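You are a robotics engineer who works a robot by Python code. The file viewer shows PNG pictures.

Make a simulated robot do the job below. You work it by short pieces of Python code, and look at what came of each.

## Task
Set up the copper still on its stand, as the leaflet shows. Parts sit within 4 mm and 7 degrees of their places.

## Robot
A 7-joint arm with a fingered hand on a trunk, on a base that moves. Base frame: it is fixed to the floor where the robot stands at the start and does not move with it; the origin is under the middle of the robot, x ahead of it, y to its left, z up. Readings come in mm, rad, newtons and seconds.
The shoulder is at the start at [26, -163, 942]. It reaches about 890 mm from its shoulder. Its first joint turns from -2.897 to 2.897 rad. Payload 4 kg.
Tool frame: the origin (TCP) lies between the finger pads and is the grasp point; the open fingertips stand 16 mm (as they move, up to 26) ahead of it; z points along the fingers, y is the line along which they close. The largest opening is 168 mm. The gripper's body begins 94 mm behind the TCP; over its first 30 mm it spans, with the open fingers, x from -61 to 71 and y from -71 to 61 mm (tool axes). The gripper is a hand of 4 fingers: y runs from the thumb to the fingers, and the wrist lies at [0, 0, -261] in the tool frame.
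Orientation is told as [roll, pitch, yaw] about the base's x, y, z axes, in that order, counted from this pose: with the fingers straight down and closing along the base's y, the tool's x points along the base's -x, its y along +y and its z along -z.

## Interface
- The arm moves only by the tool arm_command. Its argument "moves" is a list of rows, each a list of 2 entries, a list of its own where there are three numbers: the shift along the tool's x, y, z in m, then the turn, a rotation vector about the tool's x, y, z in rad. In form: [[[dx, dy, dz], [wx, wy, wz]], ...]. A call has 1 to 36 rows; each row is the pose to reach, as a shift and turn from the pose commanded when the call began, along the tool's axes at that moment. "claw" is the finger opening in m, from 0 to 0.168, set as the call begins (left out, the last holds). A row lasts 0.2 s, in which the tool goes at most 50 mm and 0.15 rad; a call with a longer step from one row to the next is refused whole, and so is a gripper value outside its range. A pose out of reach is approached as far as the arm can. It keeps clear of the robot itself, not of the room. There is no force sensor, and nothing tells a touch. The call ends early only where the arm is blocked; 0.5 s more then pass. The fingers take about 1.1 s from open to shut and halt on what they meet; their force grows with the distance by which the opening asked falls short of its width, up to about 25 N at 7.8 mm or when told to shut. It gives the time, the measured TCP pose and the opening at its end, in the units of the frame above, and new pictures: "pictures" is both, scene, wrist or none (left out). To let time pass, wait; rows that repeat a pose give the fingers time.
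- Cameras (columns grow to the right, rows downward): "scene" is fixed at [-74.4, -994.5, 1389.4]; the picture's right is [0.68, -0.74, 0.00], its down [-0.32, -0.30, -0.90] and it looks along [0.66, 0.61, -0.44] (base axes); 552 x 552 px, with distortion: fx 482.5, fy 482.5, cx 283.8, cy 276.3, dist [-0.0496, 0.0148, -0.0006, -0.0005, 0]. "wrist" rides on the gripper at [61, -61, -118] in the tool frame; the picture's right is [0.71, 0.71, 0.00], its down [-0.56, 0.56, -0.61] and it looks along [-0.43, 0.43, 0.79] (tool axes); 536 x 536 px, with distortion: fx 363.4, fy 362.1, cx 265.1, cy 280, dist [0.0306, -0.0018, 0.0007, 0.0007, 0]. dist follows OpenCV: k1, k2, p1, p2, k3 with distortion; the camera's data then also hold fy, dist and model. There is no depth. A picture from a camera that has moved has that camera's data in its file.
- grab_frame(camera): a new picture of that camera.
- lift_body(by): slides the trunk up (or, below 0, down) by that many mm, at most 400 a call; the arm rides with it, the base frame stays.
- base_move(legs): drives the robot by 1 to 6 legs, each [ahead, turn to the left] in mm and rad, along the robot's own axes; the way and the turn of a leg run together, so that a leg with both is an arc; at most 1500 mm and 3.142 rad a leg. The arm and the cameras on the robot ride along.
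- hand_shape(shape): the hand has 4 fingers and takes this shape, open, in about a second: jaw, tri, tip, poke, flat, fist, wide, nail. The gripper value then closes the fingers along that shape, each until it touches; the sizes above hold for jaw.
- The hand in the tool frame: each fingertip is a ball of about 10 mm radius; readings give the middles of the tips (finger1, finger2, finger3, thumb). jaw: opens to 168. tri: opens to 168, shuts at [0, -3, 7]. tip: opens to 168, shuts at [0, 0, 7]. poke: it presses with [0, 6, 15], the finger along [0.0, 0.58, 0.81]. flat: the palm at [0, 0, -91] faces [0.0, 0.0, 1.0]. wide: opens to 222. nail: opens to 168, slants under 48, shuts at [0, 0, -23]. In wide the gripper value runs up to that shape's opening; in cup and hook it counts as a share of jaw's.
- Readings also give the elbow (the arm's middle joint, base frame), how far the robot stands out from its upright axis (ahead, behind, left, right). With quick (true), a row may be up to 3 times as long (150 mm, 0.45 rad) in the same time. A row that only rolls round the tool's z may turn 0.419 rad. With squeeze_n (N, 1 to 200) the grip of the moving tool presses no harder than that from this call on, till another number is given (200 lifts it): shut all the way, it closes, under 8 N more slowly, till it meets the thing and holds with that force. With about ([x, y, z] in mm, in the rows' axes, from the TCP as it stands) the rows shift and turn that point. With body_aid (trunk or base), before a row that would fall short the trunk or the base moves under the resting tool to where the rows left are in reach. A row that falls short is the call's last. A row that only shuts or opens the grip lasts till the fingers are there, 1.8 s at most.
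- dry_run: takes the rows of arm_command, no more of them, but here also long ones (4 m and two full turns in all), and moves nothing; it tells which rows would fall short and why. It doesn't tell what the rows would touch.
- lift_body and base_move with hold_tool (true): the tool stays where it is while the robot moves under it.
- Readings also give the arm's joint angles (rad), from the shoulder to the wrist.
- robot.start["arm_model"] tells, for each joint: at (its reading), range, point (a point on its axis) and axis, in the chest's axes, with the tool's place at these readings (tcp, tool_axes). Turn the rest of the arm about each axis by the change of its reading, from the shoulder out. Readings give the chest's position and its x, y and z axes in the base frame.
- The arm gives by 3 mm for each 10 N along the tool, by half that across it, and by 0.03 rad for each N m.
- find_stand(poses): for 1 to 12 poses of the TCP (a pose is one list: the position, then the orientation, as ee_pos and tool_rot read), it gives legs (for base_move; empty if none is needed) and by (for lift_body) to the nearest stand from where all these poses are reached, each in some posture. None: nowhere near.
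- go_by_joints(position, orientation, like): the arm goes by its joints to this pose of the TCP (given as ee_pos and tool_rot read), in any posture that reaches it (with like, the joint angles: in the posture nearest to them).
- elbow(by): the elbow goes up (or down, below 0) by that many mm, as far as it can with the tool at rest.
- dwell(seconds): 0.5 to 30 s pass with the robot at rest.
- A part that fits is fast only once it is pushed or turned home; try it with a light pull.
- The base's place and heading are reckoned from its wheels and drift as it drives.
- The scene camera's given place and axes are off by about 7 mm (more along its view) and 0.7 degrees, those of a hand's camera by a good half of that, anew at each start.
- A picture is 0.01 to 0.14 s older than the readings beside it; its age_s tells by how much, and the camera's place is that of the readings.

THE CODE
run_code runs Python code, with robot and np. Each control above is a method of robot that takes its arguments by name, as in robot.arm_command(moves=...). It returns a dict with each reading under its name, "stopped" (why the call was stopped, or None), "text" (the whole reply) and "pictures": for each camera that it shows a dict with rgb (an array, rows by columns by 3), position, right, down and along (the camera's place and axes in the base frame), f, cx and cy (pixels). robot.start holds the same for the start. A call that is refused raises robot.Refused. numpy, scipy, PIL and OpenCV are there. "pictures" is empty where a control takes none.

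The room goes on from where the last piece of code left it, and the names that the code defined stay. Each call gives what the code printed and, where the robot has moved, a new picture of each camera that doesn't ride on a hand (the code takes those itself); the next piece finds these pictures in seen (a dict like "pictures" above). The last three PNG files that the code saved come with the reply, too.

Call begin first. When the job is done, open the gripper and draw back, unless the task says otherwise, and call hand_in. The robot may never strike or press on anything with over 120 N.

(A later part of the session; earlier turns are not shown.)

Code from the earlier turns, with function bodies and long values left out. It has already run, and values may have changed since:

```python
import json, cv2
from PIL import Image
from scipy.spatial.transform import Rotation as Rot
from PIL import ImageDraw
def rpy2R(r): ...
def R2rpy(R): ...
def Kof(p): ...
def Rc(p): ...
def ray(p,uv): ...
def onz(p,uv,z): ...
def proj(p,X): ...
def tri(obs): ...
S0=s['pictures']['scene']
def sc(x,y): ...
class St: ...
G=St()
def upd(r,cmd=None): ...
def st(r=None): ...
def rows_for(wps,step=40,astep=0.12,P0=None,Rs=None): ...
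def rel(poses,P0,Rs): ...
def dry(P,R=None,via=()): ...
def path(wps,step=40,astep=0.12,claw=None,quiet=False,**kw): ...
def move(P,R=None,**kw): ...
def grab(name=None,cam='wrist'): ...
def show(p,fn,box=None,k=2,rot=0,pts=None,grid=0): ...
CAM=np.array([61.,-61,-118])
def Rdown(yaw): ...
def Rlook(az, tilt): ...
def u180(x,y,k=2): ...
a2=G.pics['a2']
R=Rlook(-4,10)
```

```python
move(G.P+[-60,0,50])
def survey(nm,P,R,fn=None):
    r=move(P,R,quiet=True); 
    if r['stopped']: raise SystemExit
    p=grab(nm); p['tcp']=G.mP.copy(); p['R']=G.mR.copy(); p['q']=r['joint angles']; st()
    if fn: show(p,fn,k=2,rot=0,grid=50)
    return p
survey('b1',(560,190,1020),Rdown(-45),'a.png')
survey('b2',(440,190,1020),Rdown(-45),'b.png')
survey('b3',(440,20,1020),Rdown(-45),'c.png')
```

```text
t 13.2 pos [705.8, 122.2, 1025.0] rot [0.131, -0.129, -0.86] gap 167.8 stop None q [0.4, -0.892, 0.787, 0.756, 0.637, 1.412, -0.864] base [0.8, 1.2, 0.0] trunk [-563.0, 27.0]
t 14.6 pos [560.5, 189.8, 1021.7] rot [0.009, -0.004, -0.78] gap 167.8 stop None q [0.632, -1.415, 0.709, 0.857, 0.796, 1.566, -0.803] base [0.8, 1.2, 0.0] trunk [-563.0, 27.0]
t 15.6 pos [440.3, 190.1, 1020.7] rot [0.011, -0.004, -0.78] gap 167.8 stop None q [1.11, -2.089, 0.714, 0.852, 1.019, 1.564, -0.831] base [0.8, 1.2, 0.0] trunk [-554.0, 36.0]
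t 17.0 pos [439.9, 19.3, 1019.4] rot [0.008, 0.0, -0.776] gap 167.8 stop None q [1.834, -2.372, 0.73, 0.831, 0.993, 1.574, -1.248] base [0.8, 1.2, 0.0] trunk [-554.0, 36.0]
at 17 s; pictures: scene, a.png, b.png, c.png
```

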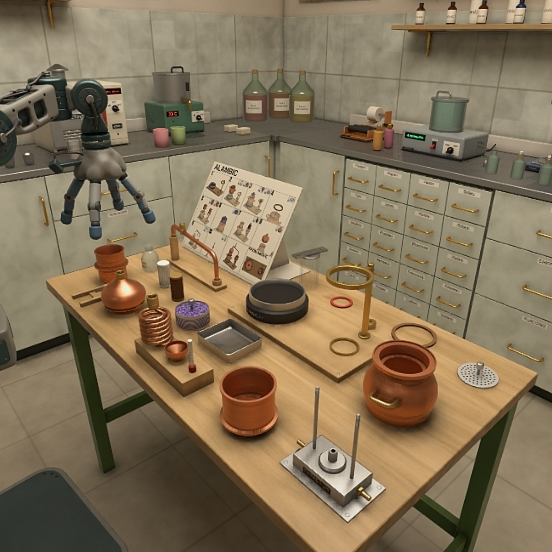

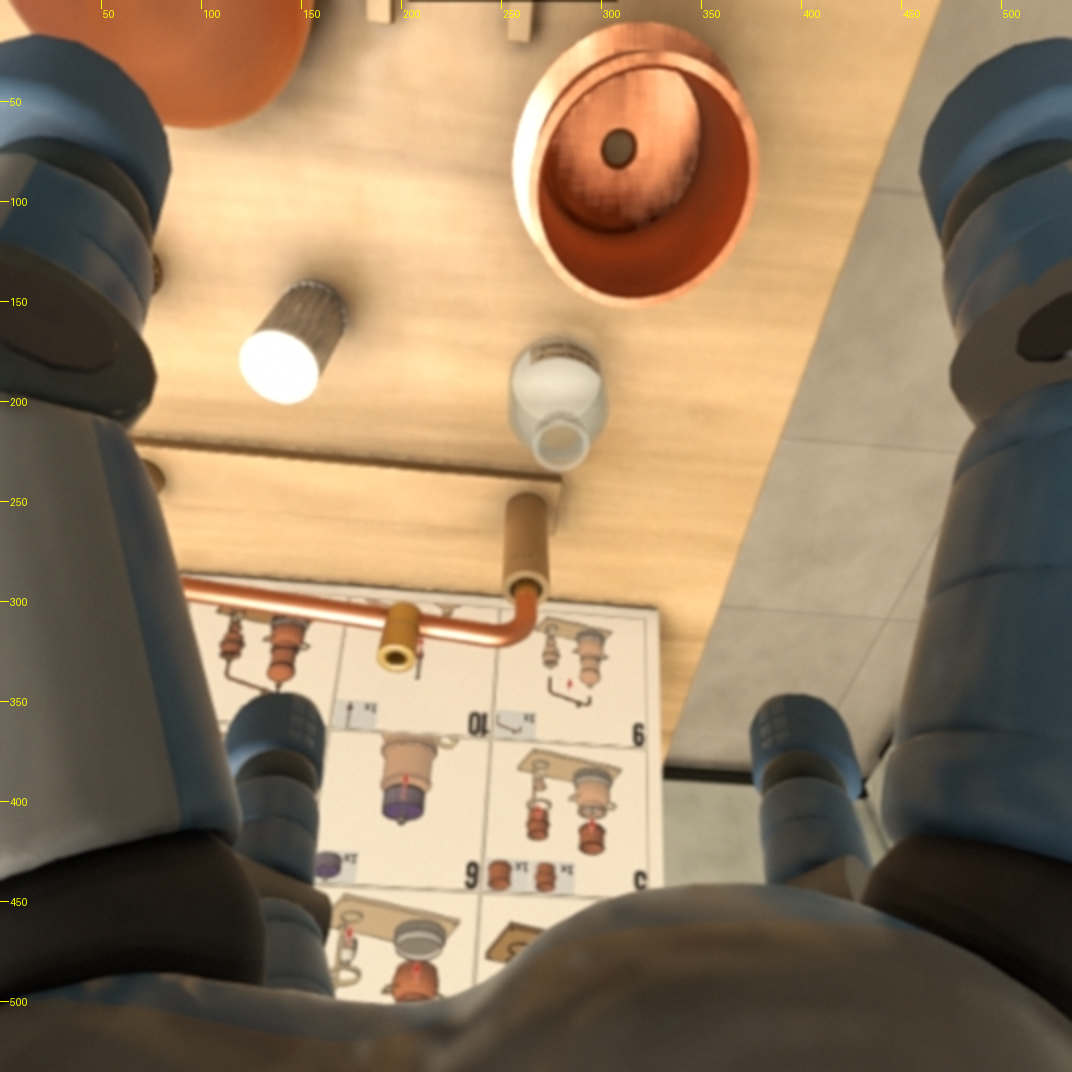

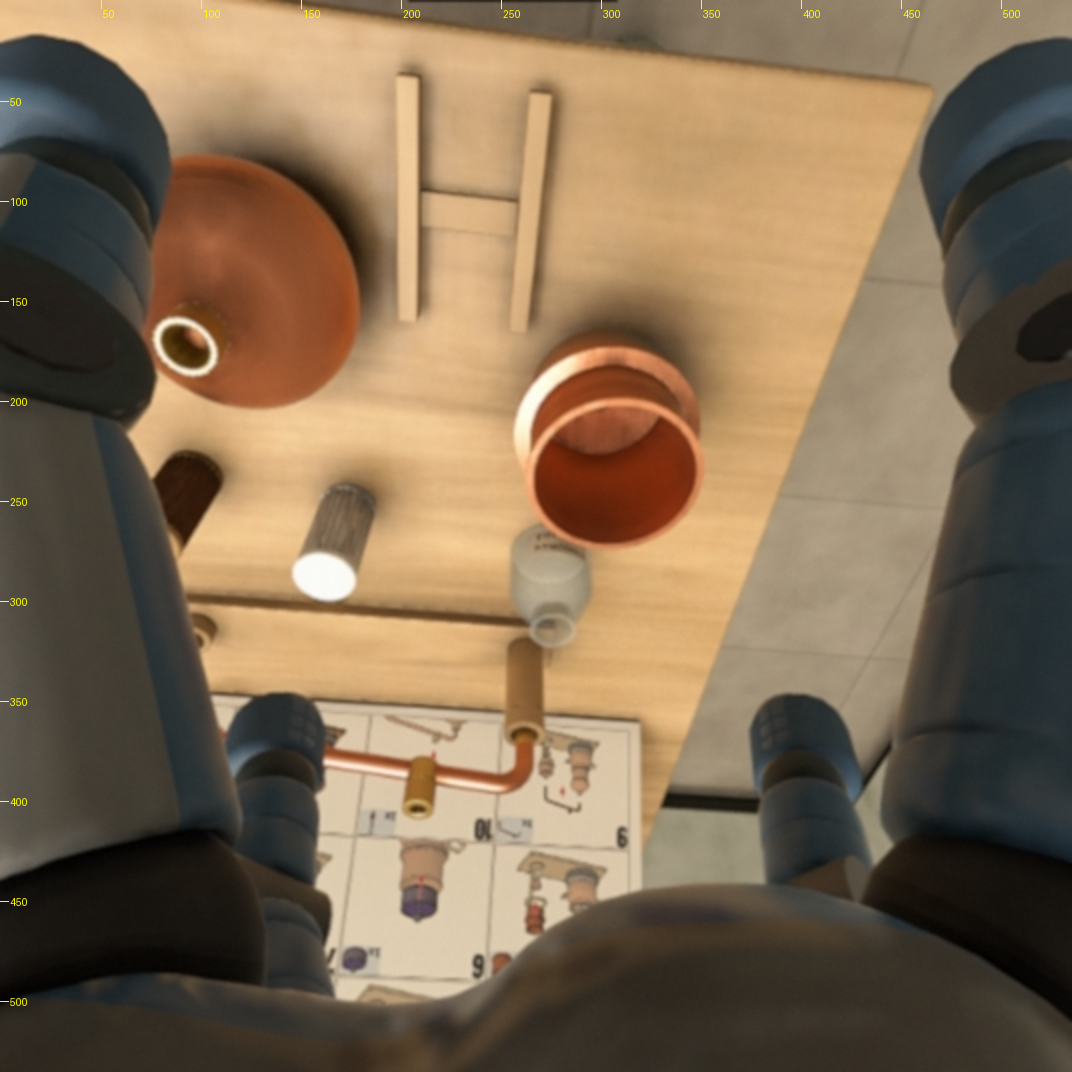

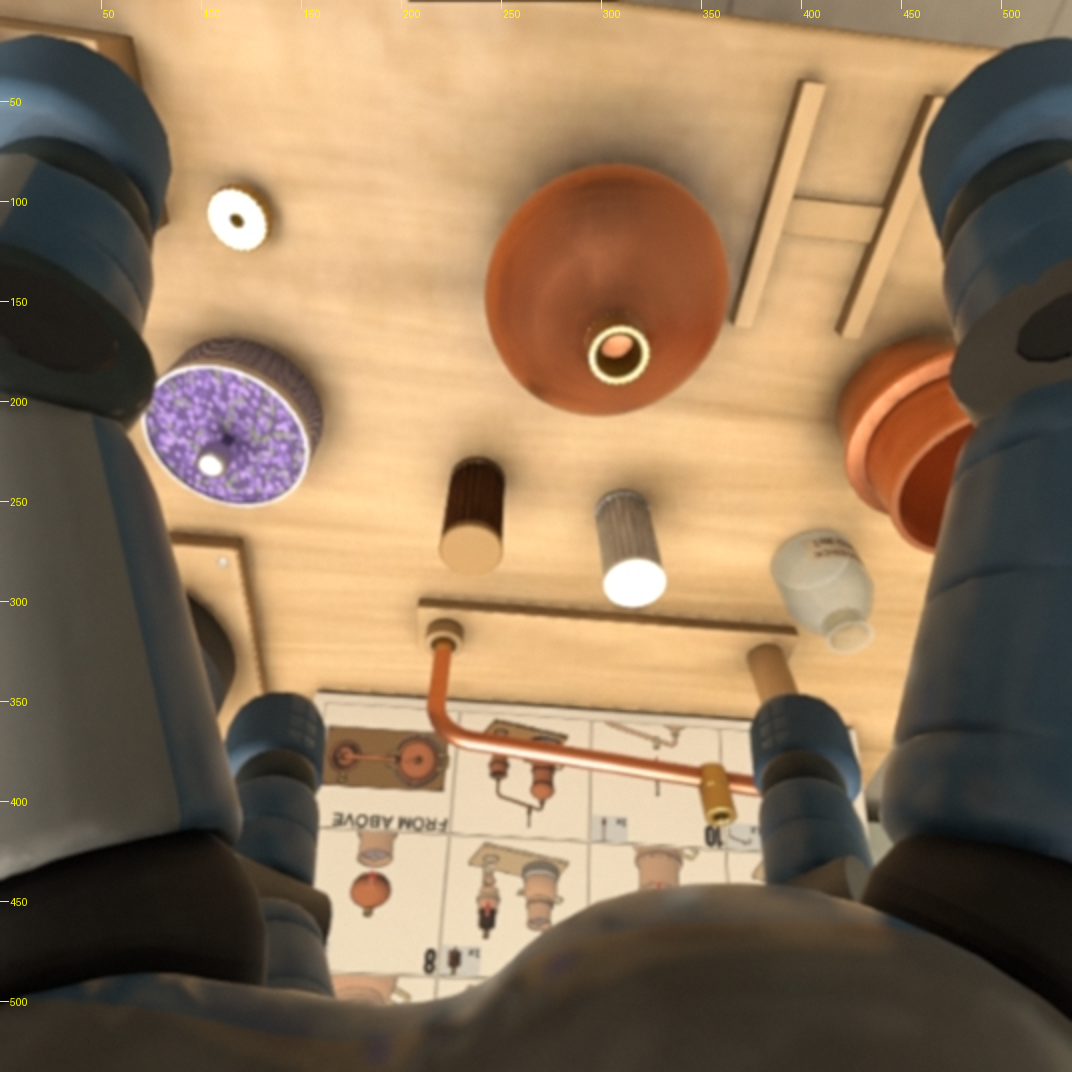

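```python
survey('b4',(400,-230,1040),Rdown(-45),'a.png')
survey('b5',(520,-250,1040),Rdown(-45),'b.png')
survey('b6',(680,-270,1050),Rdown(-45),'c.png')
```

```text
t 18.9 pos [402.4, -231.7, 1039.1] rot [0.007, 0.001, -0.779] gap 167.8 stop None q [2.147, -2.068, 0.618, 0.946, 0.902, 1.576, -1.773] base [0.8, 1.2, 0.0] trunk [-554.0, 36.0]
t 20.2 pos [522.0, -248.4, 1040.4] rot [0.006, 0.002, -0.78] gap 167.8 stop None q [1.457, -1.374, 0.609, 0.955, 0.696, 1.578, -1.571] base [0.8, 1.2, 0.0] trunk [-554.0, 36.0]
t 22.0 pos [669.7, -267.7, 1047.8] rot [0.005, -0.001, -0.779] gap 167.8 stop None q [0.412, 0.0, 0.967, 0.3, 0.016, 1.871, -1.218] base [0.8, 1.2, 0.0] trunk [-554.0, 36.0]
at 22 s; pictures: scene, a.png, b.png, c.png
```

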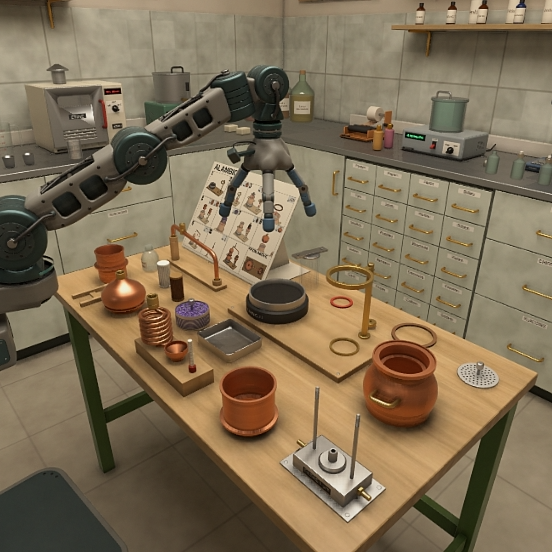

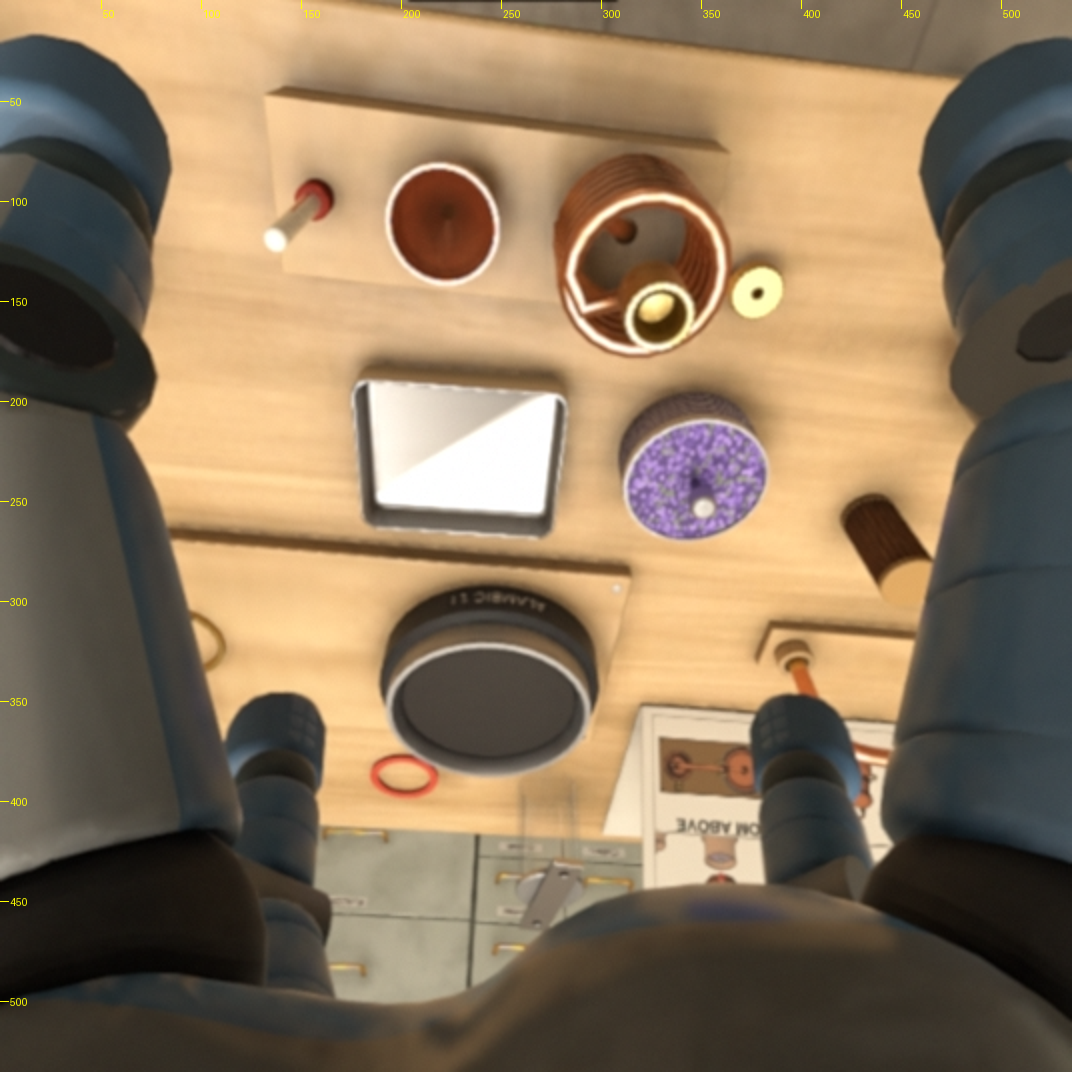

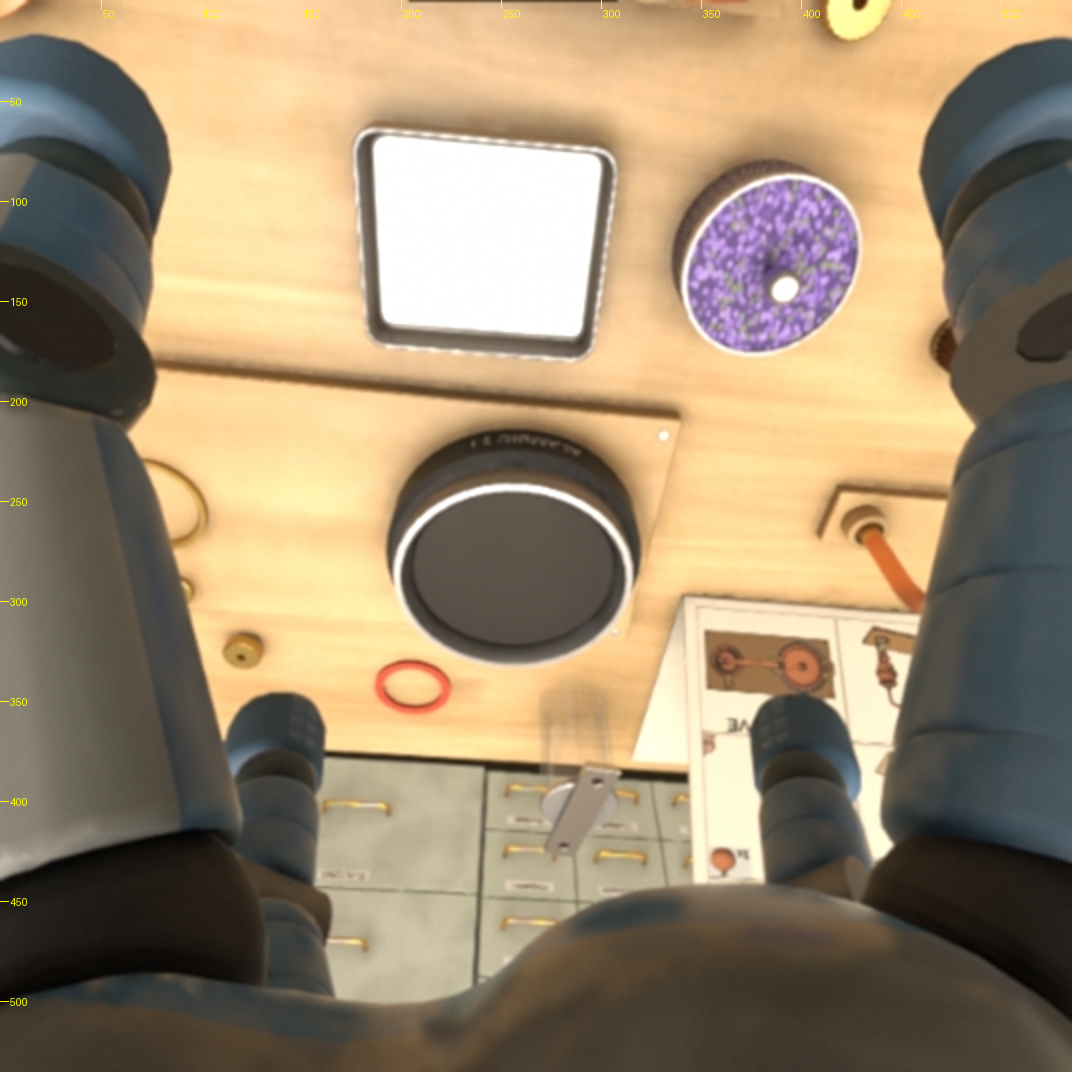

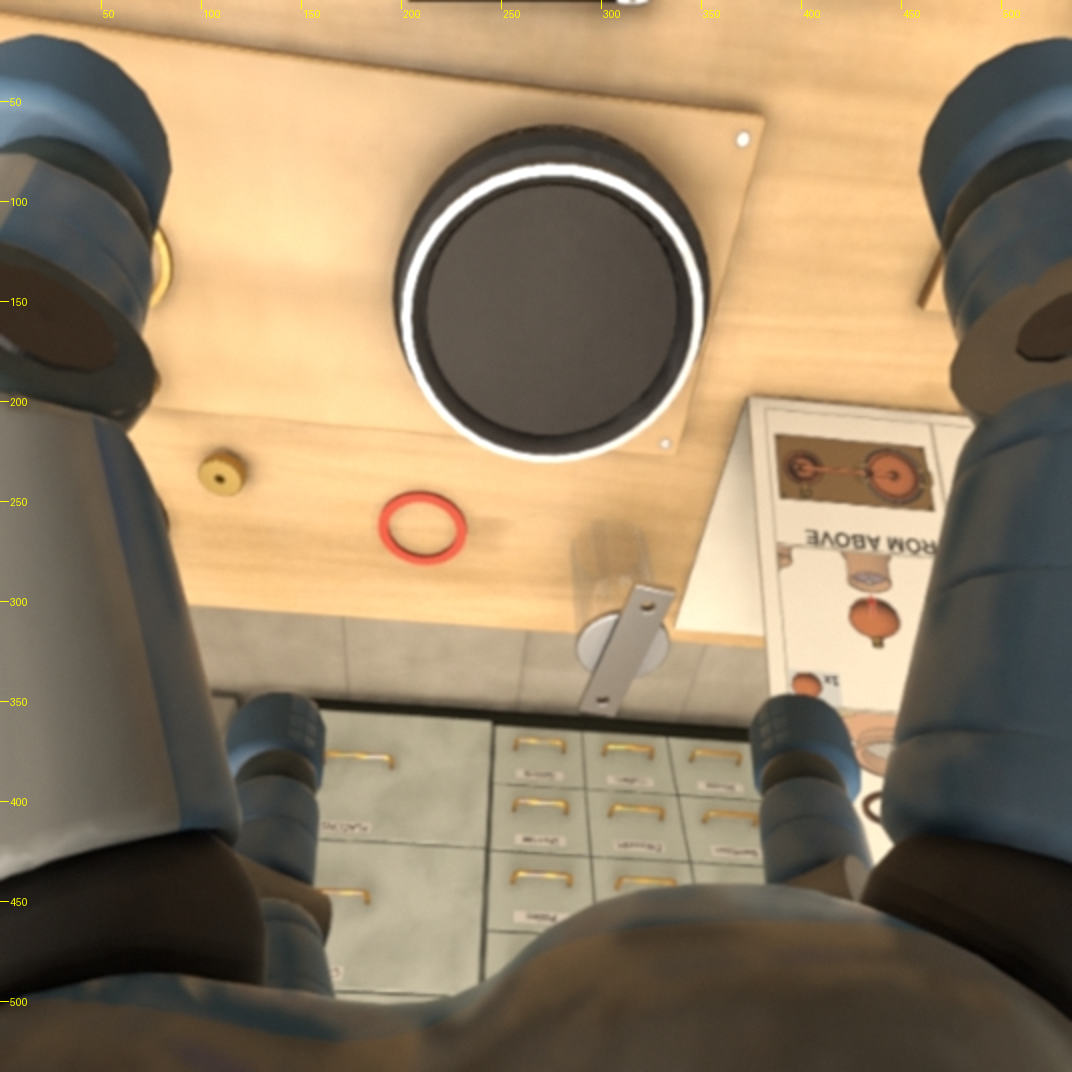

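```python
for nm,P,R,fn in (('b7',(640,-480,1060),Rlook(0,5),'a.png'),('b8',(560,-640,1060),Rlook(-10,10),'b.png'),('b9',(400,-560,1080),Rdown(-60),'c.png')):
    d=dry(P,R); print(d['text'][:200])
    if d['text'].startswith('every'): survey(nm,P,R,fn)
```

```text
would fall short: row 1 (row 1: the arm can't take that pose from this posture; short by 204.0 mm and 0.087 rad; no clear posture reaches the last pose from here; it does with the base 100.0 mm ahead 
would fall short: row 1 (row 1: the arm can't take that pose from this posture; short by 340.0 mm and 0.227 rad; no clear posture reaches the last pose from here; it does with the base 300.0 mm ahead 
every row is in reach
fingertips at the last pose, as now bent (base frame): [[343.0, -478.0, 1070.0], [470.0, -512.0, 1071.0], [437.0, -639.0, 1070.0], [309.0, -605.0, 1070.0]]
t 25.4 pos [391.5, -558.1, 1075.9] rot [0.0, -0.002, -1.044] gap 167.8 stop None q [0.958, 0.105, 0.853, 0.408, -0.002, 1.878, -1.588] base [0.8, 1.2, 0.0] trunk [-554.0, 36.0]
at 25 s; pictures: scene, c.png
```

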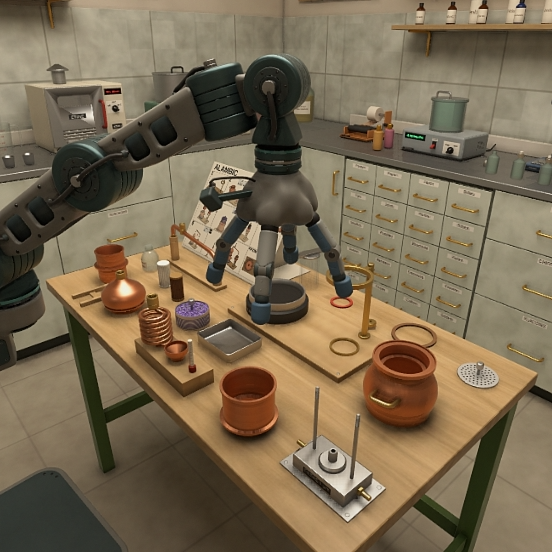

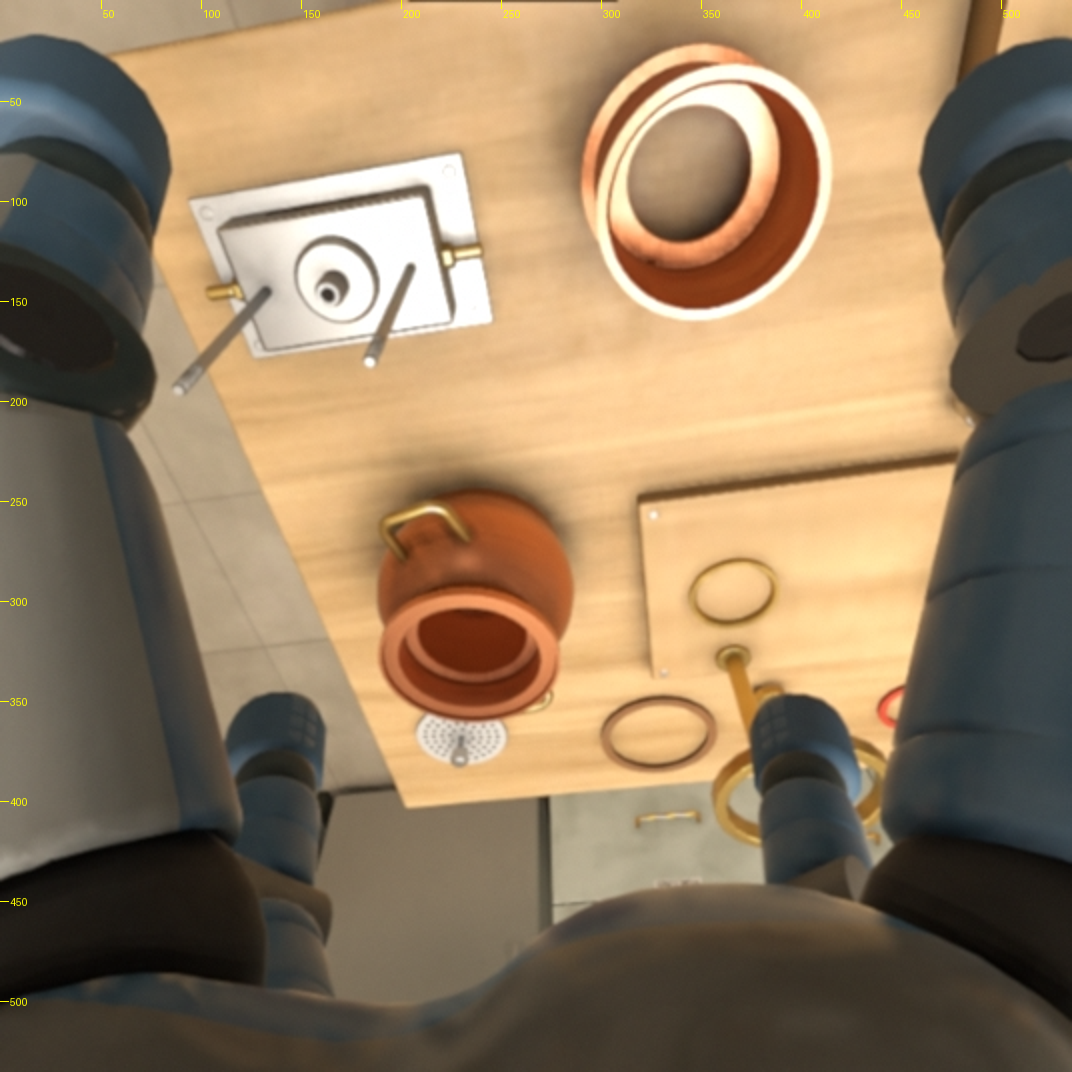

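```python
move((480,-330,1060),Rdown(-45),quiet=True)
i=0
for P,R in [((500,-230,1010),Rdown(0)),((500,-200,1010),Rdown(-90)),((520,-200,1010),Rdown(-135)),((520,-200,1010),Rdown(-180)),((540,-180,1010),Rdown(-225)),((540,-180,1010),Rdown(-270)),((500,-150,1010),Rlook(-135,-15)),((480,-200,1020),Rlook(-60,-20)),((480,-200,1010),Rlook(0,20))]:
    d=dry(P,R)
    if d['text'].startswith('every'): survey('c%d'%i,P,R)
    else: print(i,d['text'][:300])
    i+=1
def sheet(ps,fn,cols=3,k=1):
    w=int(536*k);im=Image.new('RGB',(w*cols,w*((len(ps)+cols-1)//cols)))
    for i,p in enumerate(ps): im.paste(Image.fromarray(p['rgb']).resize((w,w)),(w*(i%cols),w*(i//cols)))
    im.save(fn)
sheet([G.pics[k] for k in G.pics if k[0]=='c'],'a.png')
```

```text
t 29.4 pos [488.6, -227.4, 1008.9] rot [0.005, 0.0, 0.001] gap 167.8 stop None q [-0.929, 1.705, 0.761, 0.808, 0.372, 1.576, -2.721] base [0.8, 1.2, 0.0] trunk [-554.0, 36.0]
t 32.7 pos [488.4, -197.7, 1007.3] rot [0.002, 0.004, -1.566] gap 167.8 stop None q [-0.874, 1.517, 0.78, 0.787, 1.136, 1.576, -1.782] base [0.8, 1.2, 0.0] trunk [-554.0, 36.0]
t 35.2 pos [508.8, -198.2, 1008.4] rot [0.003, 0.002, -2.353] gap 167.8 stop None q [-0.737, 1.337, 0.784, 0.784, 1.281, 1.573, -1.1] base [0.8, 1.2, 0.0] trunk [-554.0, 36.0]
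t 37.0 pos [508.9, -197.8, 1008.7] rot [0.002, 0.002, 3.139] gap 167.8 stop None q [-0.672, 1.257, 0.777, 0.792, 1.431, 1.569, -0.443] base [0.8, 1.2, 0.0] trunk [-554.0, 36.0]
t 38.8 pos [528.7, -177.9, 1008.4] rot [-0.002, 0.001, 2.358] gap 167.8 stop None q [-0.686, 1.215, 0.761, 0.808, 1.332, 1.571, 0.494] base [0.8, 1.2, 0.0] trunk [-555.0, 35.0]
t 40.5 pos [529.0, -178.0, 1008.5] rot [-0.003, 0.001, 1.573] gap 167.8 stop None q [-0.775, 1.323, 0.794, 0.775, 1.189, 1.573, 1.403] base [0.8, 1.2, 0.0] trunk [-555.0, 35.0]
t 43.8 pos [488.7, -148.5, 1009.0] rot [-0.186, 0.183, 3.133] gap 167.8 stop None q [-1.293, 1.981, 1.035, 0.33, 0.974, 1.887, -0.073] base [0.8, 1.2, 0.0] trunk [-555.0, 35.0]
t 46.4 pos [469.8, -198.1, 1016.2] rot [-0.253, 0.246, -1.859] gap 167.8 stop None q [-0.764, 1.59, 0.902, 0.717, 0.25, 1.871, -0.82] base [0.8, 1.2, 0.0] trunk [-555.0, 35.0]
t 49.2 pos [468.7, -198.3, 1008.7] rot [0.255, -0.242, -0.813] gap 167.8 stop None q [-1.421, 2.15, 1.258, 0.019, 1.442, 1.806, -2.927] base [0.8, 1.2, 0.0] trunk [-590.0, 0.0]
at 49 s; pictures: scene, a.png
```

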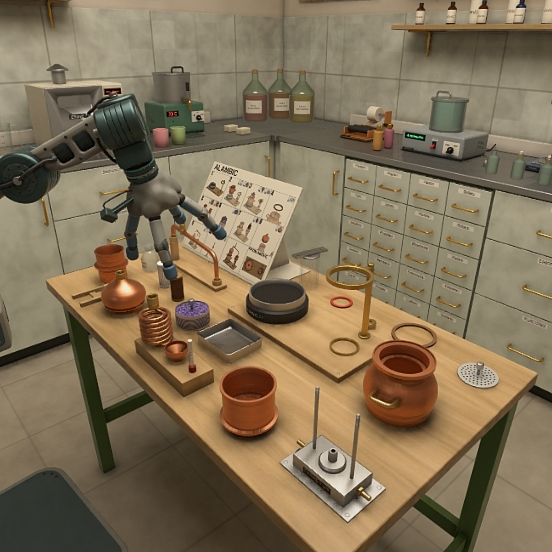

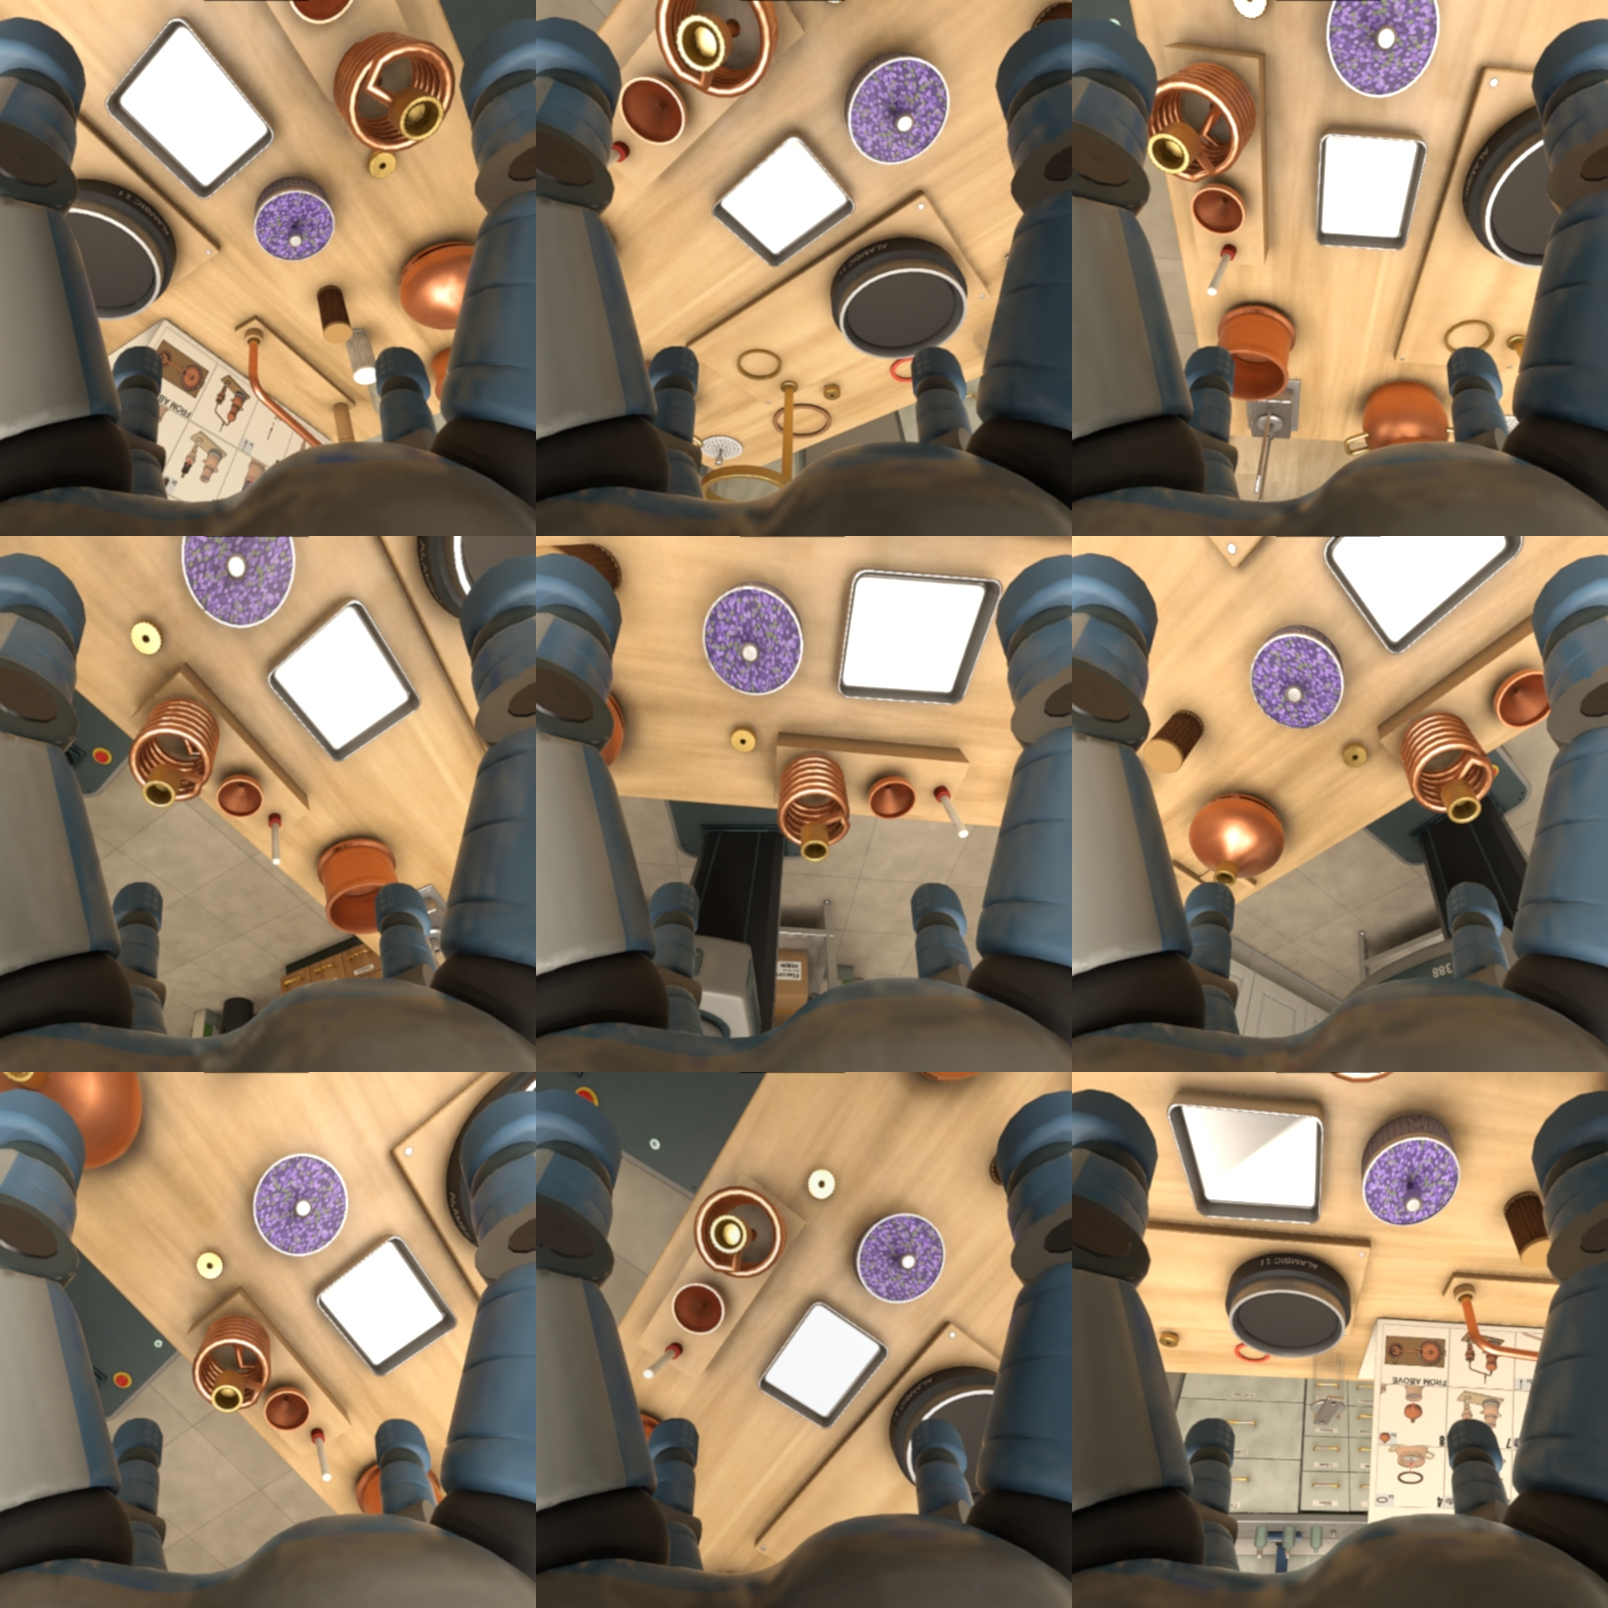

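```python
def path(wps,step=40,astep=0.12,claw=None,quiet=False,**kw):
    G.P,G.R=G.mP.copy(),G.mR.copy()
    ps=rows_for(wps,step,astep); goal=ps[-1]
    while ps:
        ch,ps=ps[:36],ps[36:]
        a=dict(moves=rel(ch,G.mP,G.mR),**kw)
        if claw is not None: a['claw']=claw/1000
        r=robot.arm_command(**a); upd(r)
        e=np.linalg.norm(G.mP-ch[-1][0]); ea=np.linalg.norm(Rot.from_matrix(G.mR.T@ch[-1][1]).as_rotvec())
        if r['stopped'] or e>6 or ea>0.04:
            print('!! STOPPED/SHORT',r['stopped'],round(e,1),round(ea,3),r['text'][:300].split('\ntime')[0]); st(); r['bad']=True; return r
    r['bad']=False
    if not quiet: st()
    return r
upd(G.r)
P_=G.pics
h=lambda x,y:((x+.5)/2-.5,(y+.5)/2-.5)
F={}
F['knob']=tri([(P_['b3'],h(211,465)),(P_['b4'],h(704,508)),(P_['b5'],h(785,289)),(P_['c4'],(749-536,653-536))])
F['nut']=tri([(P_['b3'],h(237,220)),(P_['b4'],h(757,293)),(P_['c4'],(743-536,741-536))])
F['s1']=tri([(P_['b3'],h(223,562)),(P_['b5'],h(664,435)),(P_['b6'],h(743,139))])
F['s2']=tri([(P_['b5'],h(615,632)),(P_['b6'],h(665,443)),(P_['c1'],(982-536,295))])
F['s3']=tri([(P_['b9'],h(654,515)),(P_['c2'],(1402-1072,358)),(P_['c7'],(763-536,1548-1072))])
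F['s4']=tri([(P_['b9'],h(663,672)),(P_['c1'],(767-536,402))])
F['thermo']=tri([(P_['b4'],h(275,239)),(P_['c4'],(963-536,833-536)),(P_['c6'],(326,1476-1072))])
F['coil']=tri([(P_['b4'],h(659,316)),(P_['c4'],(814-536,850-536)),(P_['c6'],(227,1398-1072))])
F['onion']=tri([(P_['b2'],h(185,346)),(P_['b3'],h(618,354)),(P_['c5'],(1225-1072,878-536))])
F['white']=tri([(P_['b1'],h(279,367)),(P_['b2'],h(324,576)),(P_['b3'],h(635,583))])
F['cork']=tri([(P_['b3'],h(471,549)),(P_['c0'],(337,333)),(P_['c5'],(1163-1072,755-536))])
F['psock']=tri([(P_['b1'],h(396,657)),(P_['b2'],h(417,808)),(P_['b3'],h(720,818)),(a2,u180(413,905))])
F['nut2']=tri([(P_['b5'],h(242,655)),(P_['b6'],h(220,479)),(P_['c1'],(832-536,394))])
F['funnel']=tri([(P_['b4'],h(443,223)),(P_['c4'],(892-536,799-536)),(P_['c6'],(287,1410-1072))])
for k,v in F.items(): print(k,v)
```

```text
knob (array([ 540.197, -136.126,  823.92 ]), array([1.628, 1.034, 2.472, 2.735]))
nut (array([ 440.397, -115.678,  771.314]), array([1.714, 2.266, 1.796]))
s1 (array([ 636.977, -169.522,  778.462]), array([1.192, 0.585, 0.654]))
s2 (array([ 797.801, -184.473,  776.831]), array([0.872, 1.284, 1.569]))
s3 (array([ 604.636, -527.905,  778.549]), array([0.816, 0.791, 1.352]))
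s4 (array([ 762.197, -544.694,  778.223]), array([0.075, 0.075]))
thermo (array([ 392.635, -329.242,  865.4  ]), array([1.416, 2.011, 0.781]))
coil (array([ 406.599, -188.741,  904.671]), array([1.357, 1.357, 0.158]))
onion (array([466.394,  55.037, 856.13 ]), array([0.997, 0.206, 0.917]))
white (array([609.638,  78.796, 827.656]), array([0.863, 1.317, 0.71 ]))
cork (array([588.197, -10.238, 827.688]), array([0.982, 1.973, 1.557]))
psock (array([719.948, 129.101, 901.585]), array([1.022, 1.521, 1.302, 0.801]))
nut2 (array([ 825.944, -460.266,  773.293]), array([0.66 , 0.846, 1.332]))
funnel (array([ 397.916, -271.564,  817.647]), array([1.987, 2.129, 0.325]))
at 49 s; pictures: none, as the robot has not moved
```

```python
from scipy import ndimage as ndi, optimize as opt
def ortho(p,c,half,res):
    n=int(round(half/res)); g=np.arange(-n,n+1)*res
    # image up = +x, image left = +y
    X=c[0]-g[:,None]+0*g[None,:]; Y=c[1]-g[None,:]+0*g[:,None]
    pts=np.stack([X,Y,0*X+c[2]],-1).reshape(-1,3)
    uv=proj(p,pts).reshape(len(g),len(g),2).astype(np.float32)
    return cv2.remap(p['rgb'],uv[...,0],uv[...,1],cv2.INTER_CUBIC)
handmask=np.zeros((536,536),np.uint8)
cv2.fillPoly(handmask,[np.array([(0,10),(60,15),(92,70),(84,140),(85,210),(118,350),(140,340),(168,360),(170,490),(230,490),(300,440),(372,435),(370,355),(395,340),(435,360),(470,200),(455,80),(490,20),(535,10),(535,535),(0,535)])],1)
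def visible(p,X,m=6):
    if (X-p['position'])@p['along']<30: return False
    u,v=proj(p,X)[0]; H=p['rgb'].shape[0]
    if not(m<u<H-m and m<v<H-m): return False
    return H!=536 or not handmask[int(v),int(u)]
RAD=dict(knob=7.5,nut=6,s1=6,s2=6,s3=6,s4=6,thermo=5,coil=15,onion=14,white=19,cork=19,psock=10,nut2=6,funnel=27)
def symc(p,X,rad,srch=4.5):
    res=0.25; half=rad+srch+1; im=ortho(p,X,half,res).astype(np.float32); n=im.shape[0]//2
    k=int(rad/res); yy,xx=np.mgrid[-k:k+1,-k:k+1]; rr=np.hypot(yy,xx); m=rr<=k
    if rad>12: m&=rr>k*0.62
    ri=(rr[m]/1.5).astype(int); cnt=np.maximum(np.bincount(ri),1)
    def cost(d):
        pa=cv2.getRectSubPix(im,(2*k+1,2*k+1),(n+float(d[0]),n+float(d[1])))[m]
        c=0;t=0
        for ch in range(3):
            v=pa[:,ch]; mu=np.bincount(ri,v)/cnt; c+=((v-mu[ri])**2).sum(); t+=((v-v.mean())**2).sum()
        return c/(t+1e-6)
    s_=int(srch/res); best=min(((cost((a,b)),a,b) for a in range(-s_,s_+1,3) for b in range(-s_,s_+1,3)))
    o=opt.minimize(cost,best[1:],method='Nelder-Mead',options=dict(xatol=.1,fatol=1e-4,initial_simplex=np.array([best[1:],np.add(best[1:],(2,0)),np.add(best[1:],(0,2))],float)))
    Y=np.array([X[0]-o.x[1]*res,X[1]-o.x[0]*res,X[2]]); return Y,o.fun
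OBS=[];names=[k for k in G.pics if k[0] in 'bc']+['a1']
im=Image.new('RGB',(80*len(names),80*len(F)))
d=ImageDraw.Draw(im)
for i,(k,v) in enumerate(F.items()):
    for j,nm in enumerate(names):
        p=G.pics[nm]
        if not visible(p,v[0]): continue
        Y,c=symc(p,v[0],RAD[k]); OBS.append((k,nm,proj(p,Y)[0],c))
        im.paste(Image.fromarray(ortho(p,Y,RAD[k]*1.3,RAD[k]*1.3/39)),(80*j,80*i)); d.text((80*j,80*i),'%s %.2f'%(nm,c),fill=(0,0,255)); d.ellipse((80*j+38,80*i+38,80*j+40,80*i+40),fill=(0,255,0))
im.save('a.png')
```

```text
at 49 s; pictures: a.png
```

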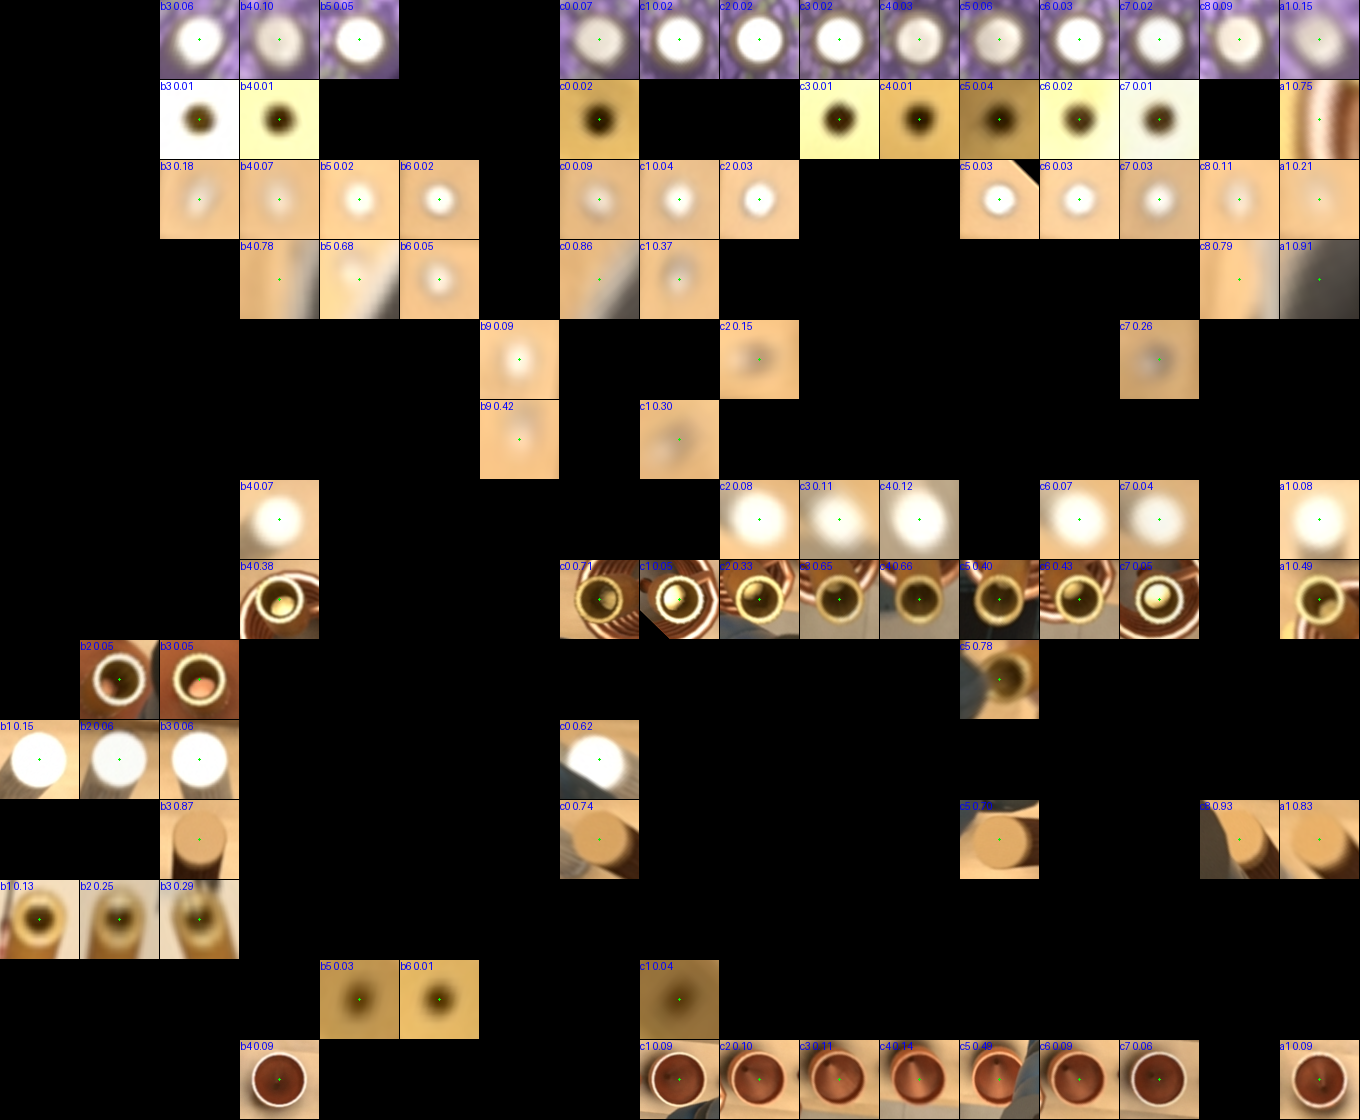

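```python
good=[o for o in OBS if o[3]<0.2 or (o[0]=='coil') or (o[0]=='psock') or (o[0]=='s3')]
good=[o for o in good if sum(1 for q in good if q[0]==o[0])>=2]
fk=sorted(set(o[0] for o in good)); pk=sorted(set(o[1] for o in good))
def corr(p,c,e=None):
    q=dict(p); M=Rc(p); pos=p['position']+M@c[3:6]; M=M@Rot.from_rotvec(c[:3]).as_matrix()
    if e is not None: M=Rot.from_rotvec(e[:3]).as_matrix()@M; pos=pos+e[3:]
    q['position']=pos; q['right'],q['down'],q['along']=M.T; return q
def res(x,ret=False):
    c=x[:6];X=x[6:6+3*len(fk)].reshape(-1,3);E=x[6+3*len(fk):].reshape(-1,6)
    cams={n:corr(G.pics[n],c,E[i]) for i,n in enumerate(pk)}
    r=np.array([proj(cams[n],X[fk.index(k)])[0]-uv for k,n,uv,_ in good])
    if ret: return r
    return np.concatenate([r.ravel()/0.3,(E/np.array([.001]*3+[.4]*3)).ravel(),c/np.array([.007]*3+[4]*3)])
x0=np.concatenate([np.zeros(6),np.array([F[k][0] for k in fk]).ravel(),np.zeros(6*len(pk))])
o=opt.least_squares(res,x0,loss='soft_l1',x_scale='jac')
CW=o.x[:6]; print(CW[:3]*1000,CW[3:], 'rms',res(o.x,True).std(), 'before',res(x0,True).std())
print('sd',np.sqrt(np.diag(np.linalg.inv(o.jac.T@o.jac)))[:6]*[1000,1000,1000,1,1,1])
FX={k:o.x[6+3*i:9+3*i] for i,k in enumerate(fk)}
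for k in fk: print(k,FX[k])
print(o.x[6+3*len(fk):].reshape(-1,6)*[1000,1000,1000,1,1,1])
```

```text
[-2.171  3.074 -3.82 ] [-2.074  1.312  0.32 ] rms 0.12215689919804565 before 1.742394341122981
sd [1.402 1.08  1.117 0.335 0.89  1.133]
coil [ 406.516 -188.905  908.185]
funnel [ 398.704 -270.53   825.759]
knob [ 540.372 -136.876  827.935]
nut [ 440.801 -115.876  777.558]
nut2 [ 824.017 -458.746  781.148]
onion [469.086  53.358 857.894]
psock [721.539 128.771 903.63 ]
s1 [ 639.01  -171.199  780.102]
s3 [ 604.409 -529.32   780.851]
thermo [ 393.337 -328.201  869.879]
white [611.909  77.737 830.068]
[[-0.028 -0.808  0.06   0.279 -0.054 -0.024]
 [ 0.752  1.077 -0.124 -0.373  0.21  -0.318]
 [-0.26  -2.147  0.309  0.268  0.01   0.385]
 [-0.279 -0.99  -0.221  0.286 -0.062  0.048]
 [ 0.983 -0.055  0.01  -0.961  0.188  0.171]
 [-0.076  0.177 -0.056  0.23  -0.183 -0.327]
 [-0.161 -0.148  0.036 -0.006 -0.017  0.119]
 [-0.003 -0.151 -0.006  0.038 -0.002  0.027]
 [ 0.09   0.39   0.016  0.02   0.21  -0.113]
 [-0.947  0.006 -0.439  0.202 -0.562 -0.09 ]
 [ 0.054  0.187  0.297 -0.063  0.085 -0.048]
 [ 1.892 -0.337  0.596  0.456  0.564  0.198]
 [ 0.355  0.695 -0.388 -0.301  0.365  0.155]
 [-0.701  0.848  0.157 -0.436 -0.281  0.502]
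 [-0.558 -2.149  0.169  0.796 -0.305  0.109]
 [ 0.283  1.617 -0.335 -0.534  0.105 -1.155]
 [-0.538  0.792 -0.204 -0.255 -0.291 -0.255]]
at 49 s; pictures: none, as the robot has not moved
```

```python
RAW=dict(G.pics)
Eo=o.x[6+3*len(fk):].reshape(-1,6)
for n in RAW: G.pics[n]=corr(RAW[n],CW,Eo[pk.index(n)] if n in pk else None)
P_=G.pics
S1=robot.grab_frame(camera='scene')['pictures']['scene']
show(S0,'a.png',box=(90,220,270,400),k=7,grid=10,pts=proj(S0,[FX[k] for k in fk]))
show(S0,'b.png',box=(300,250,520,420),k=6,grid=10,pts=proj(S0,[FX[k] for k in fk]))
show(S1,'c.png',box=(90,220,270,400),k=7,grid=10)
```

```text
at 49 s; pictures: a.png, b.png, c.png
```

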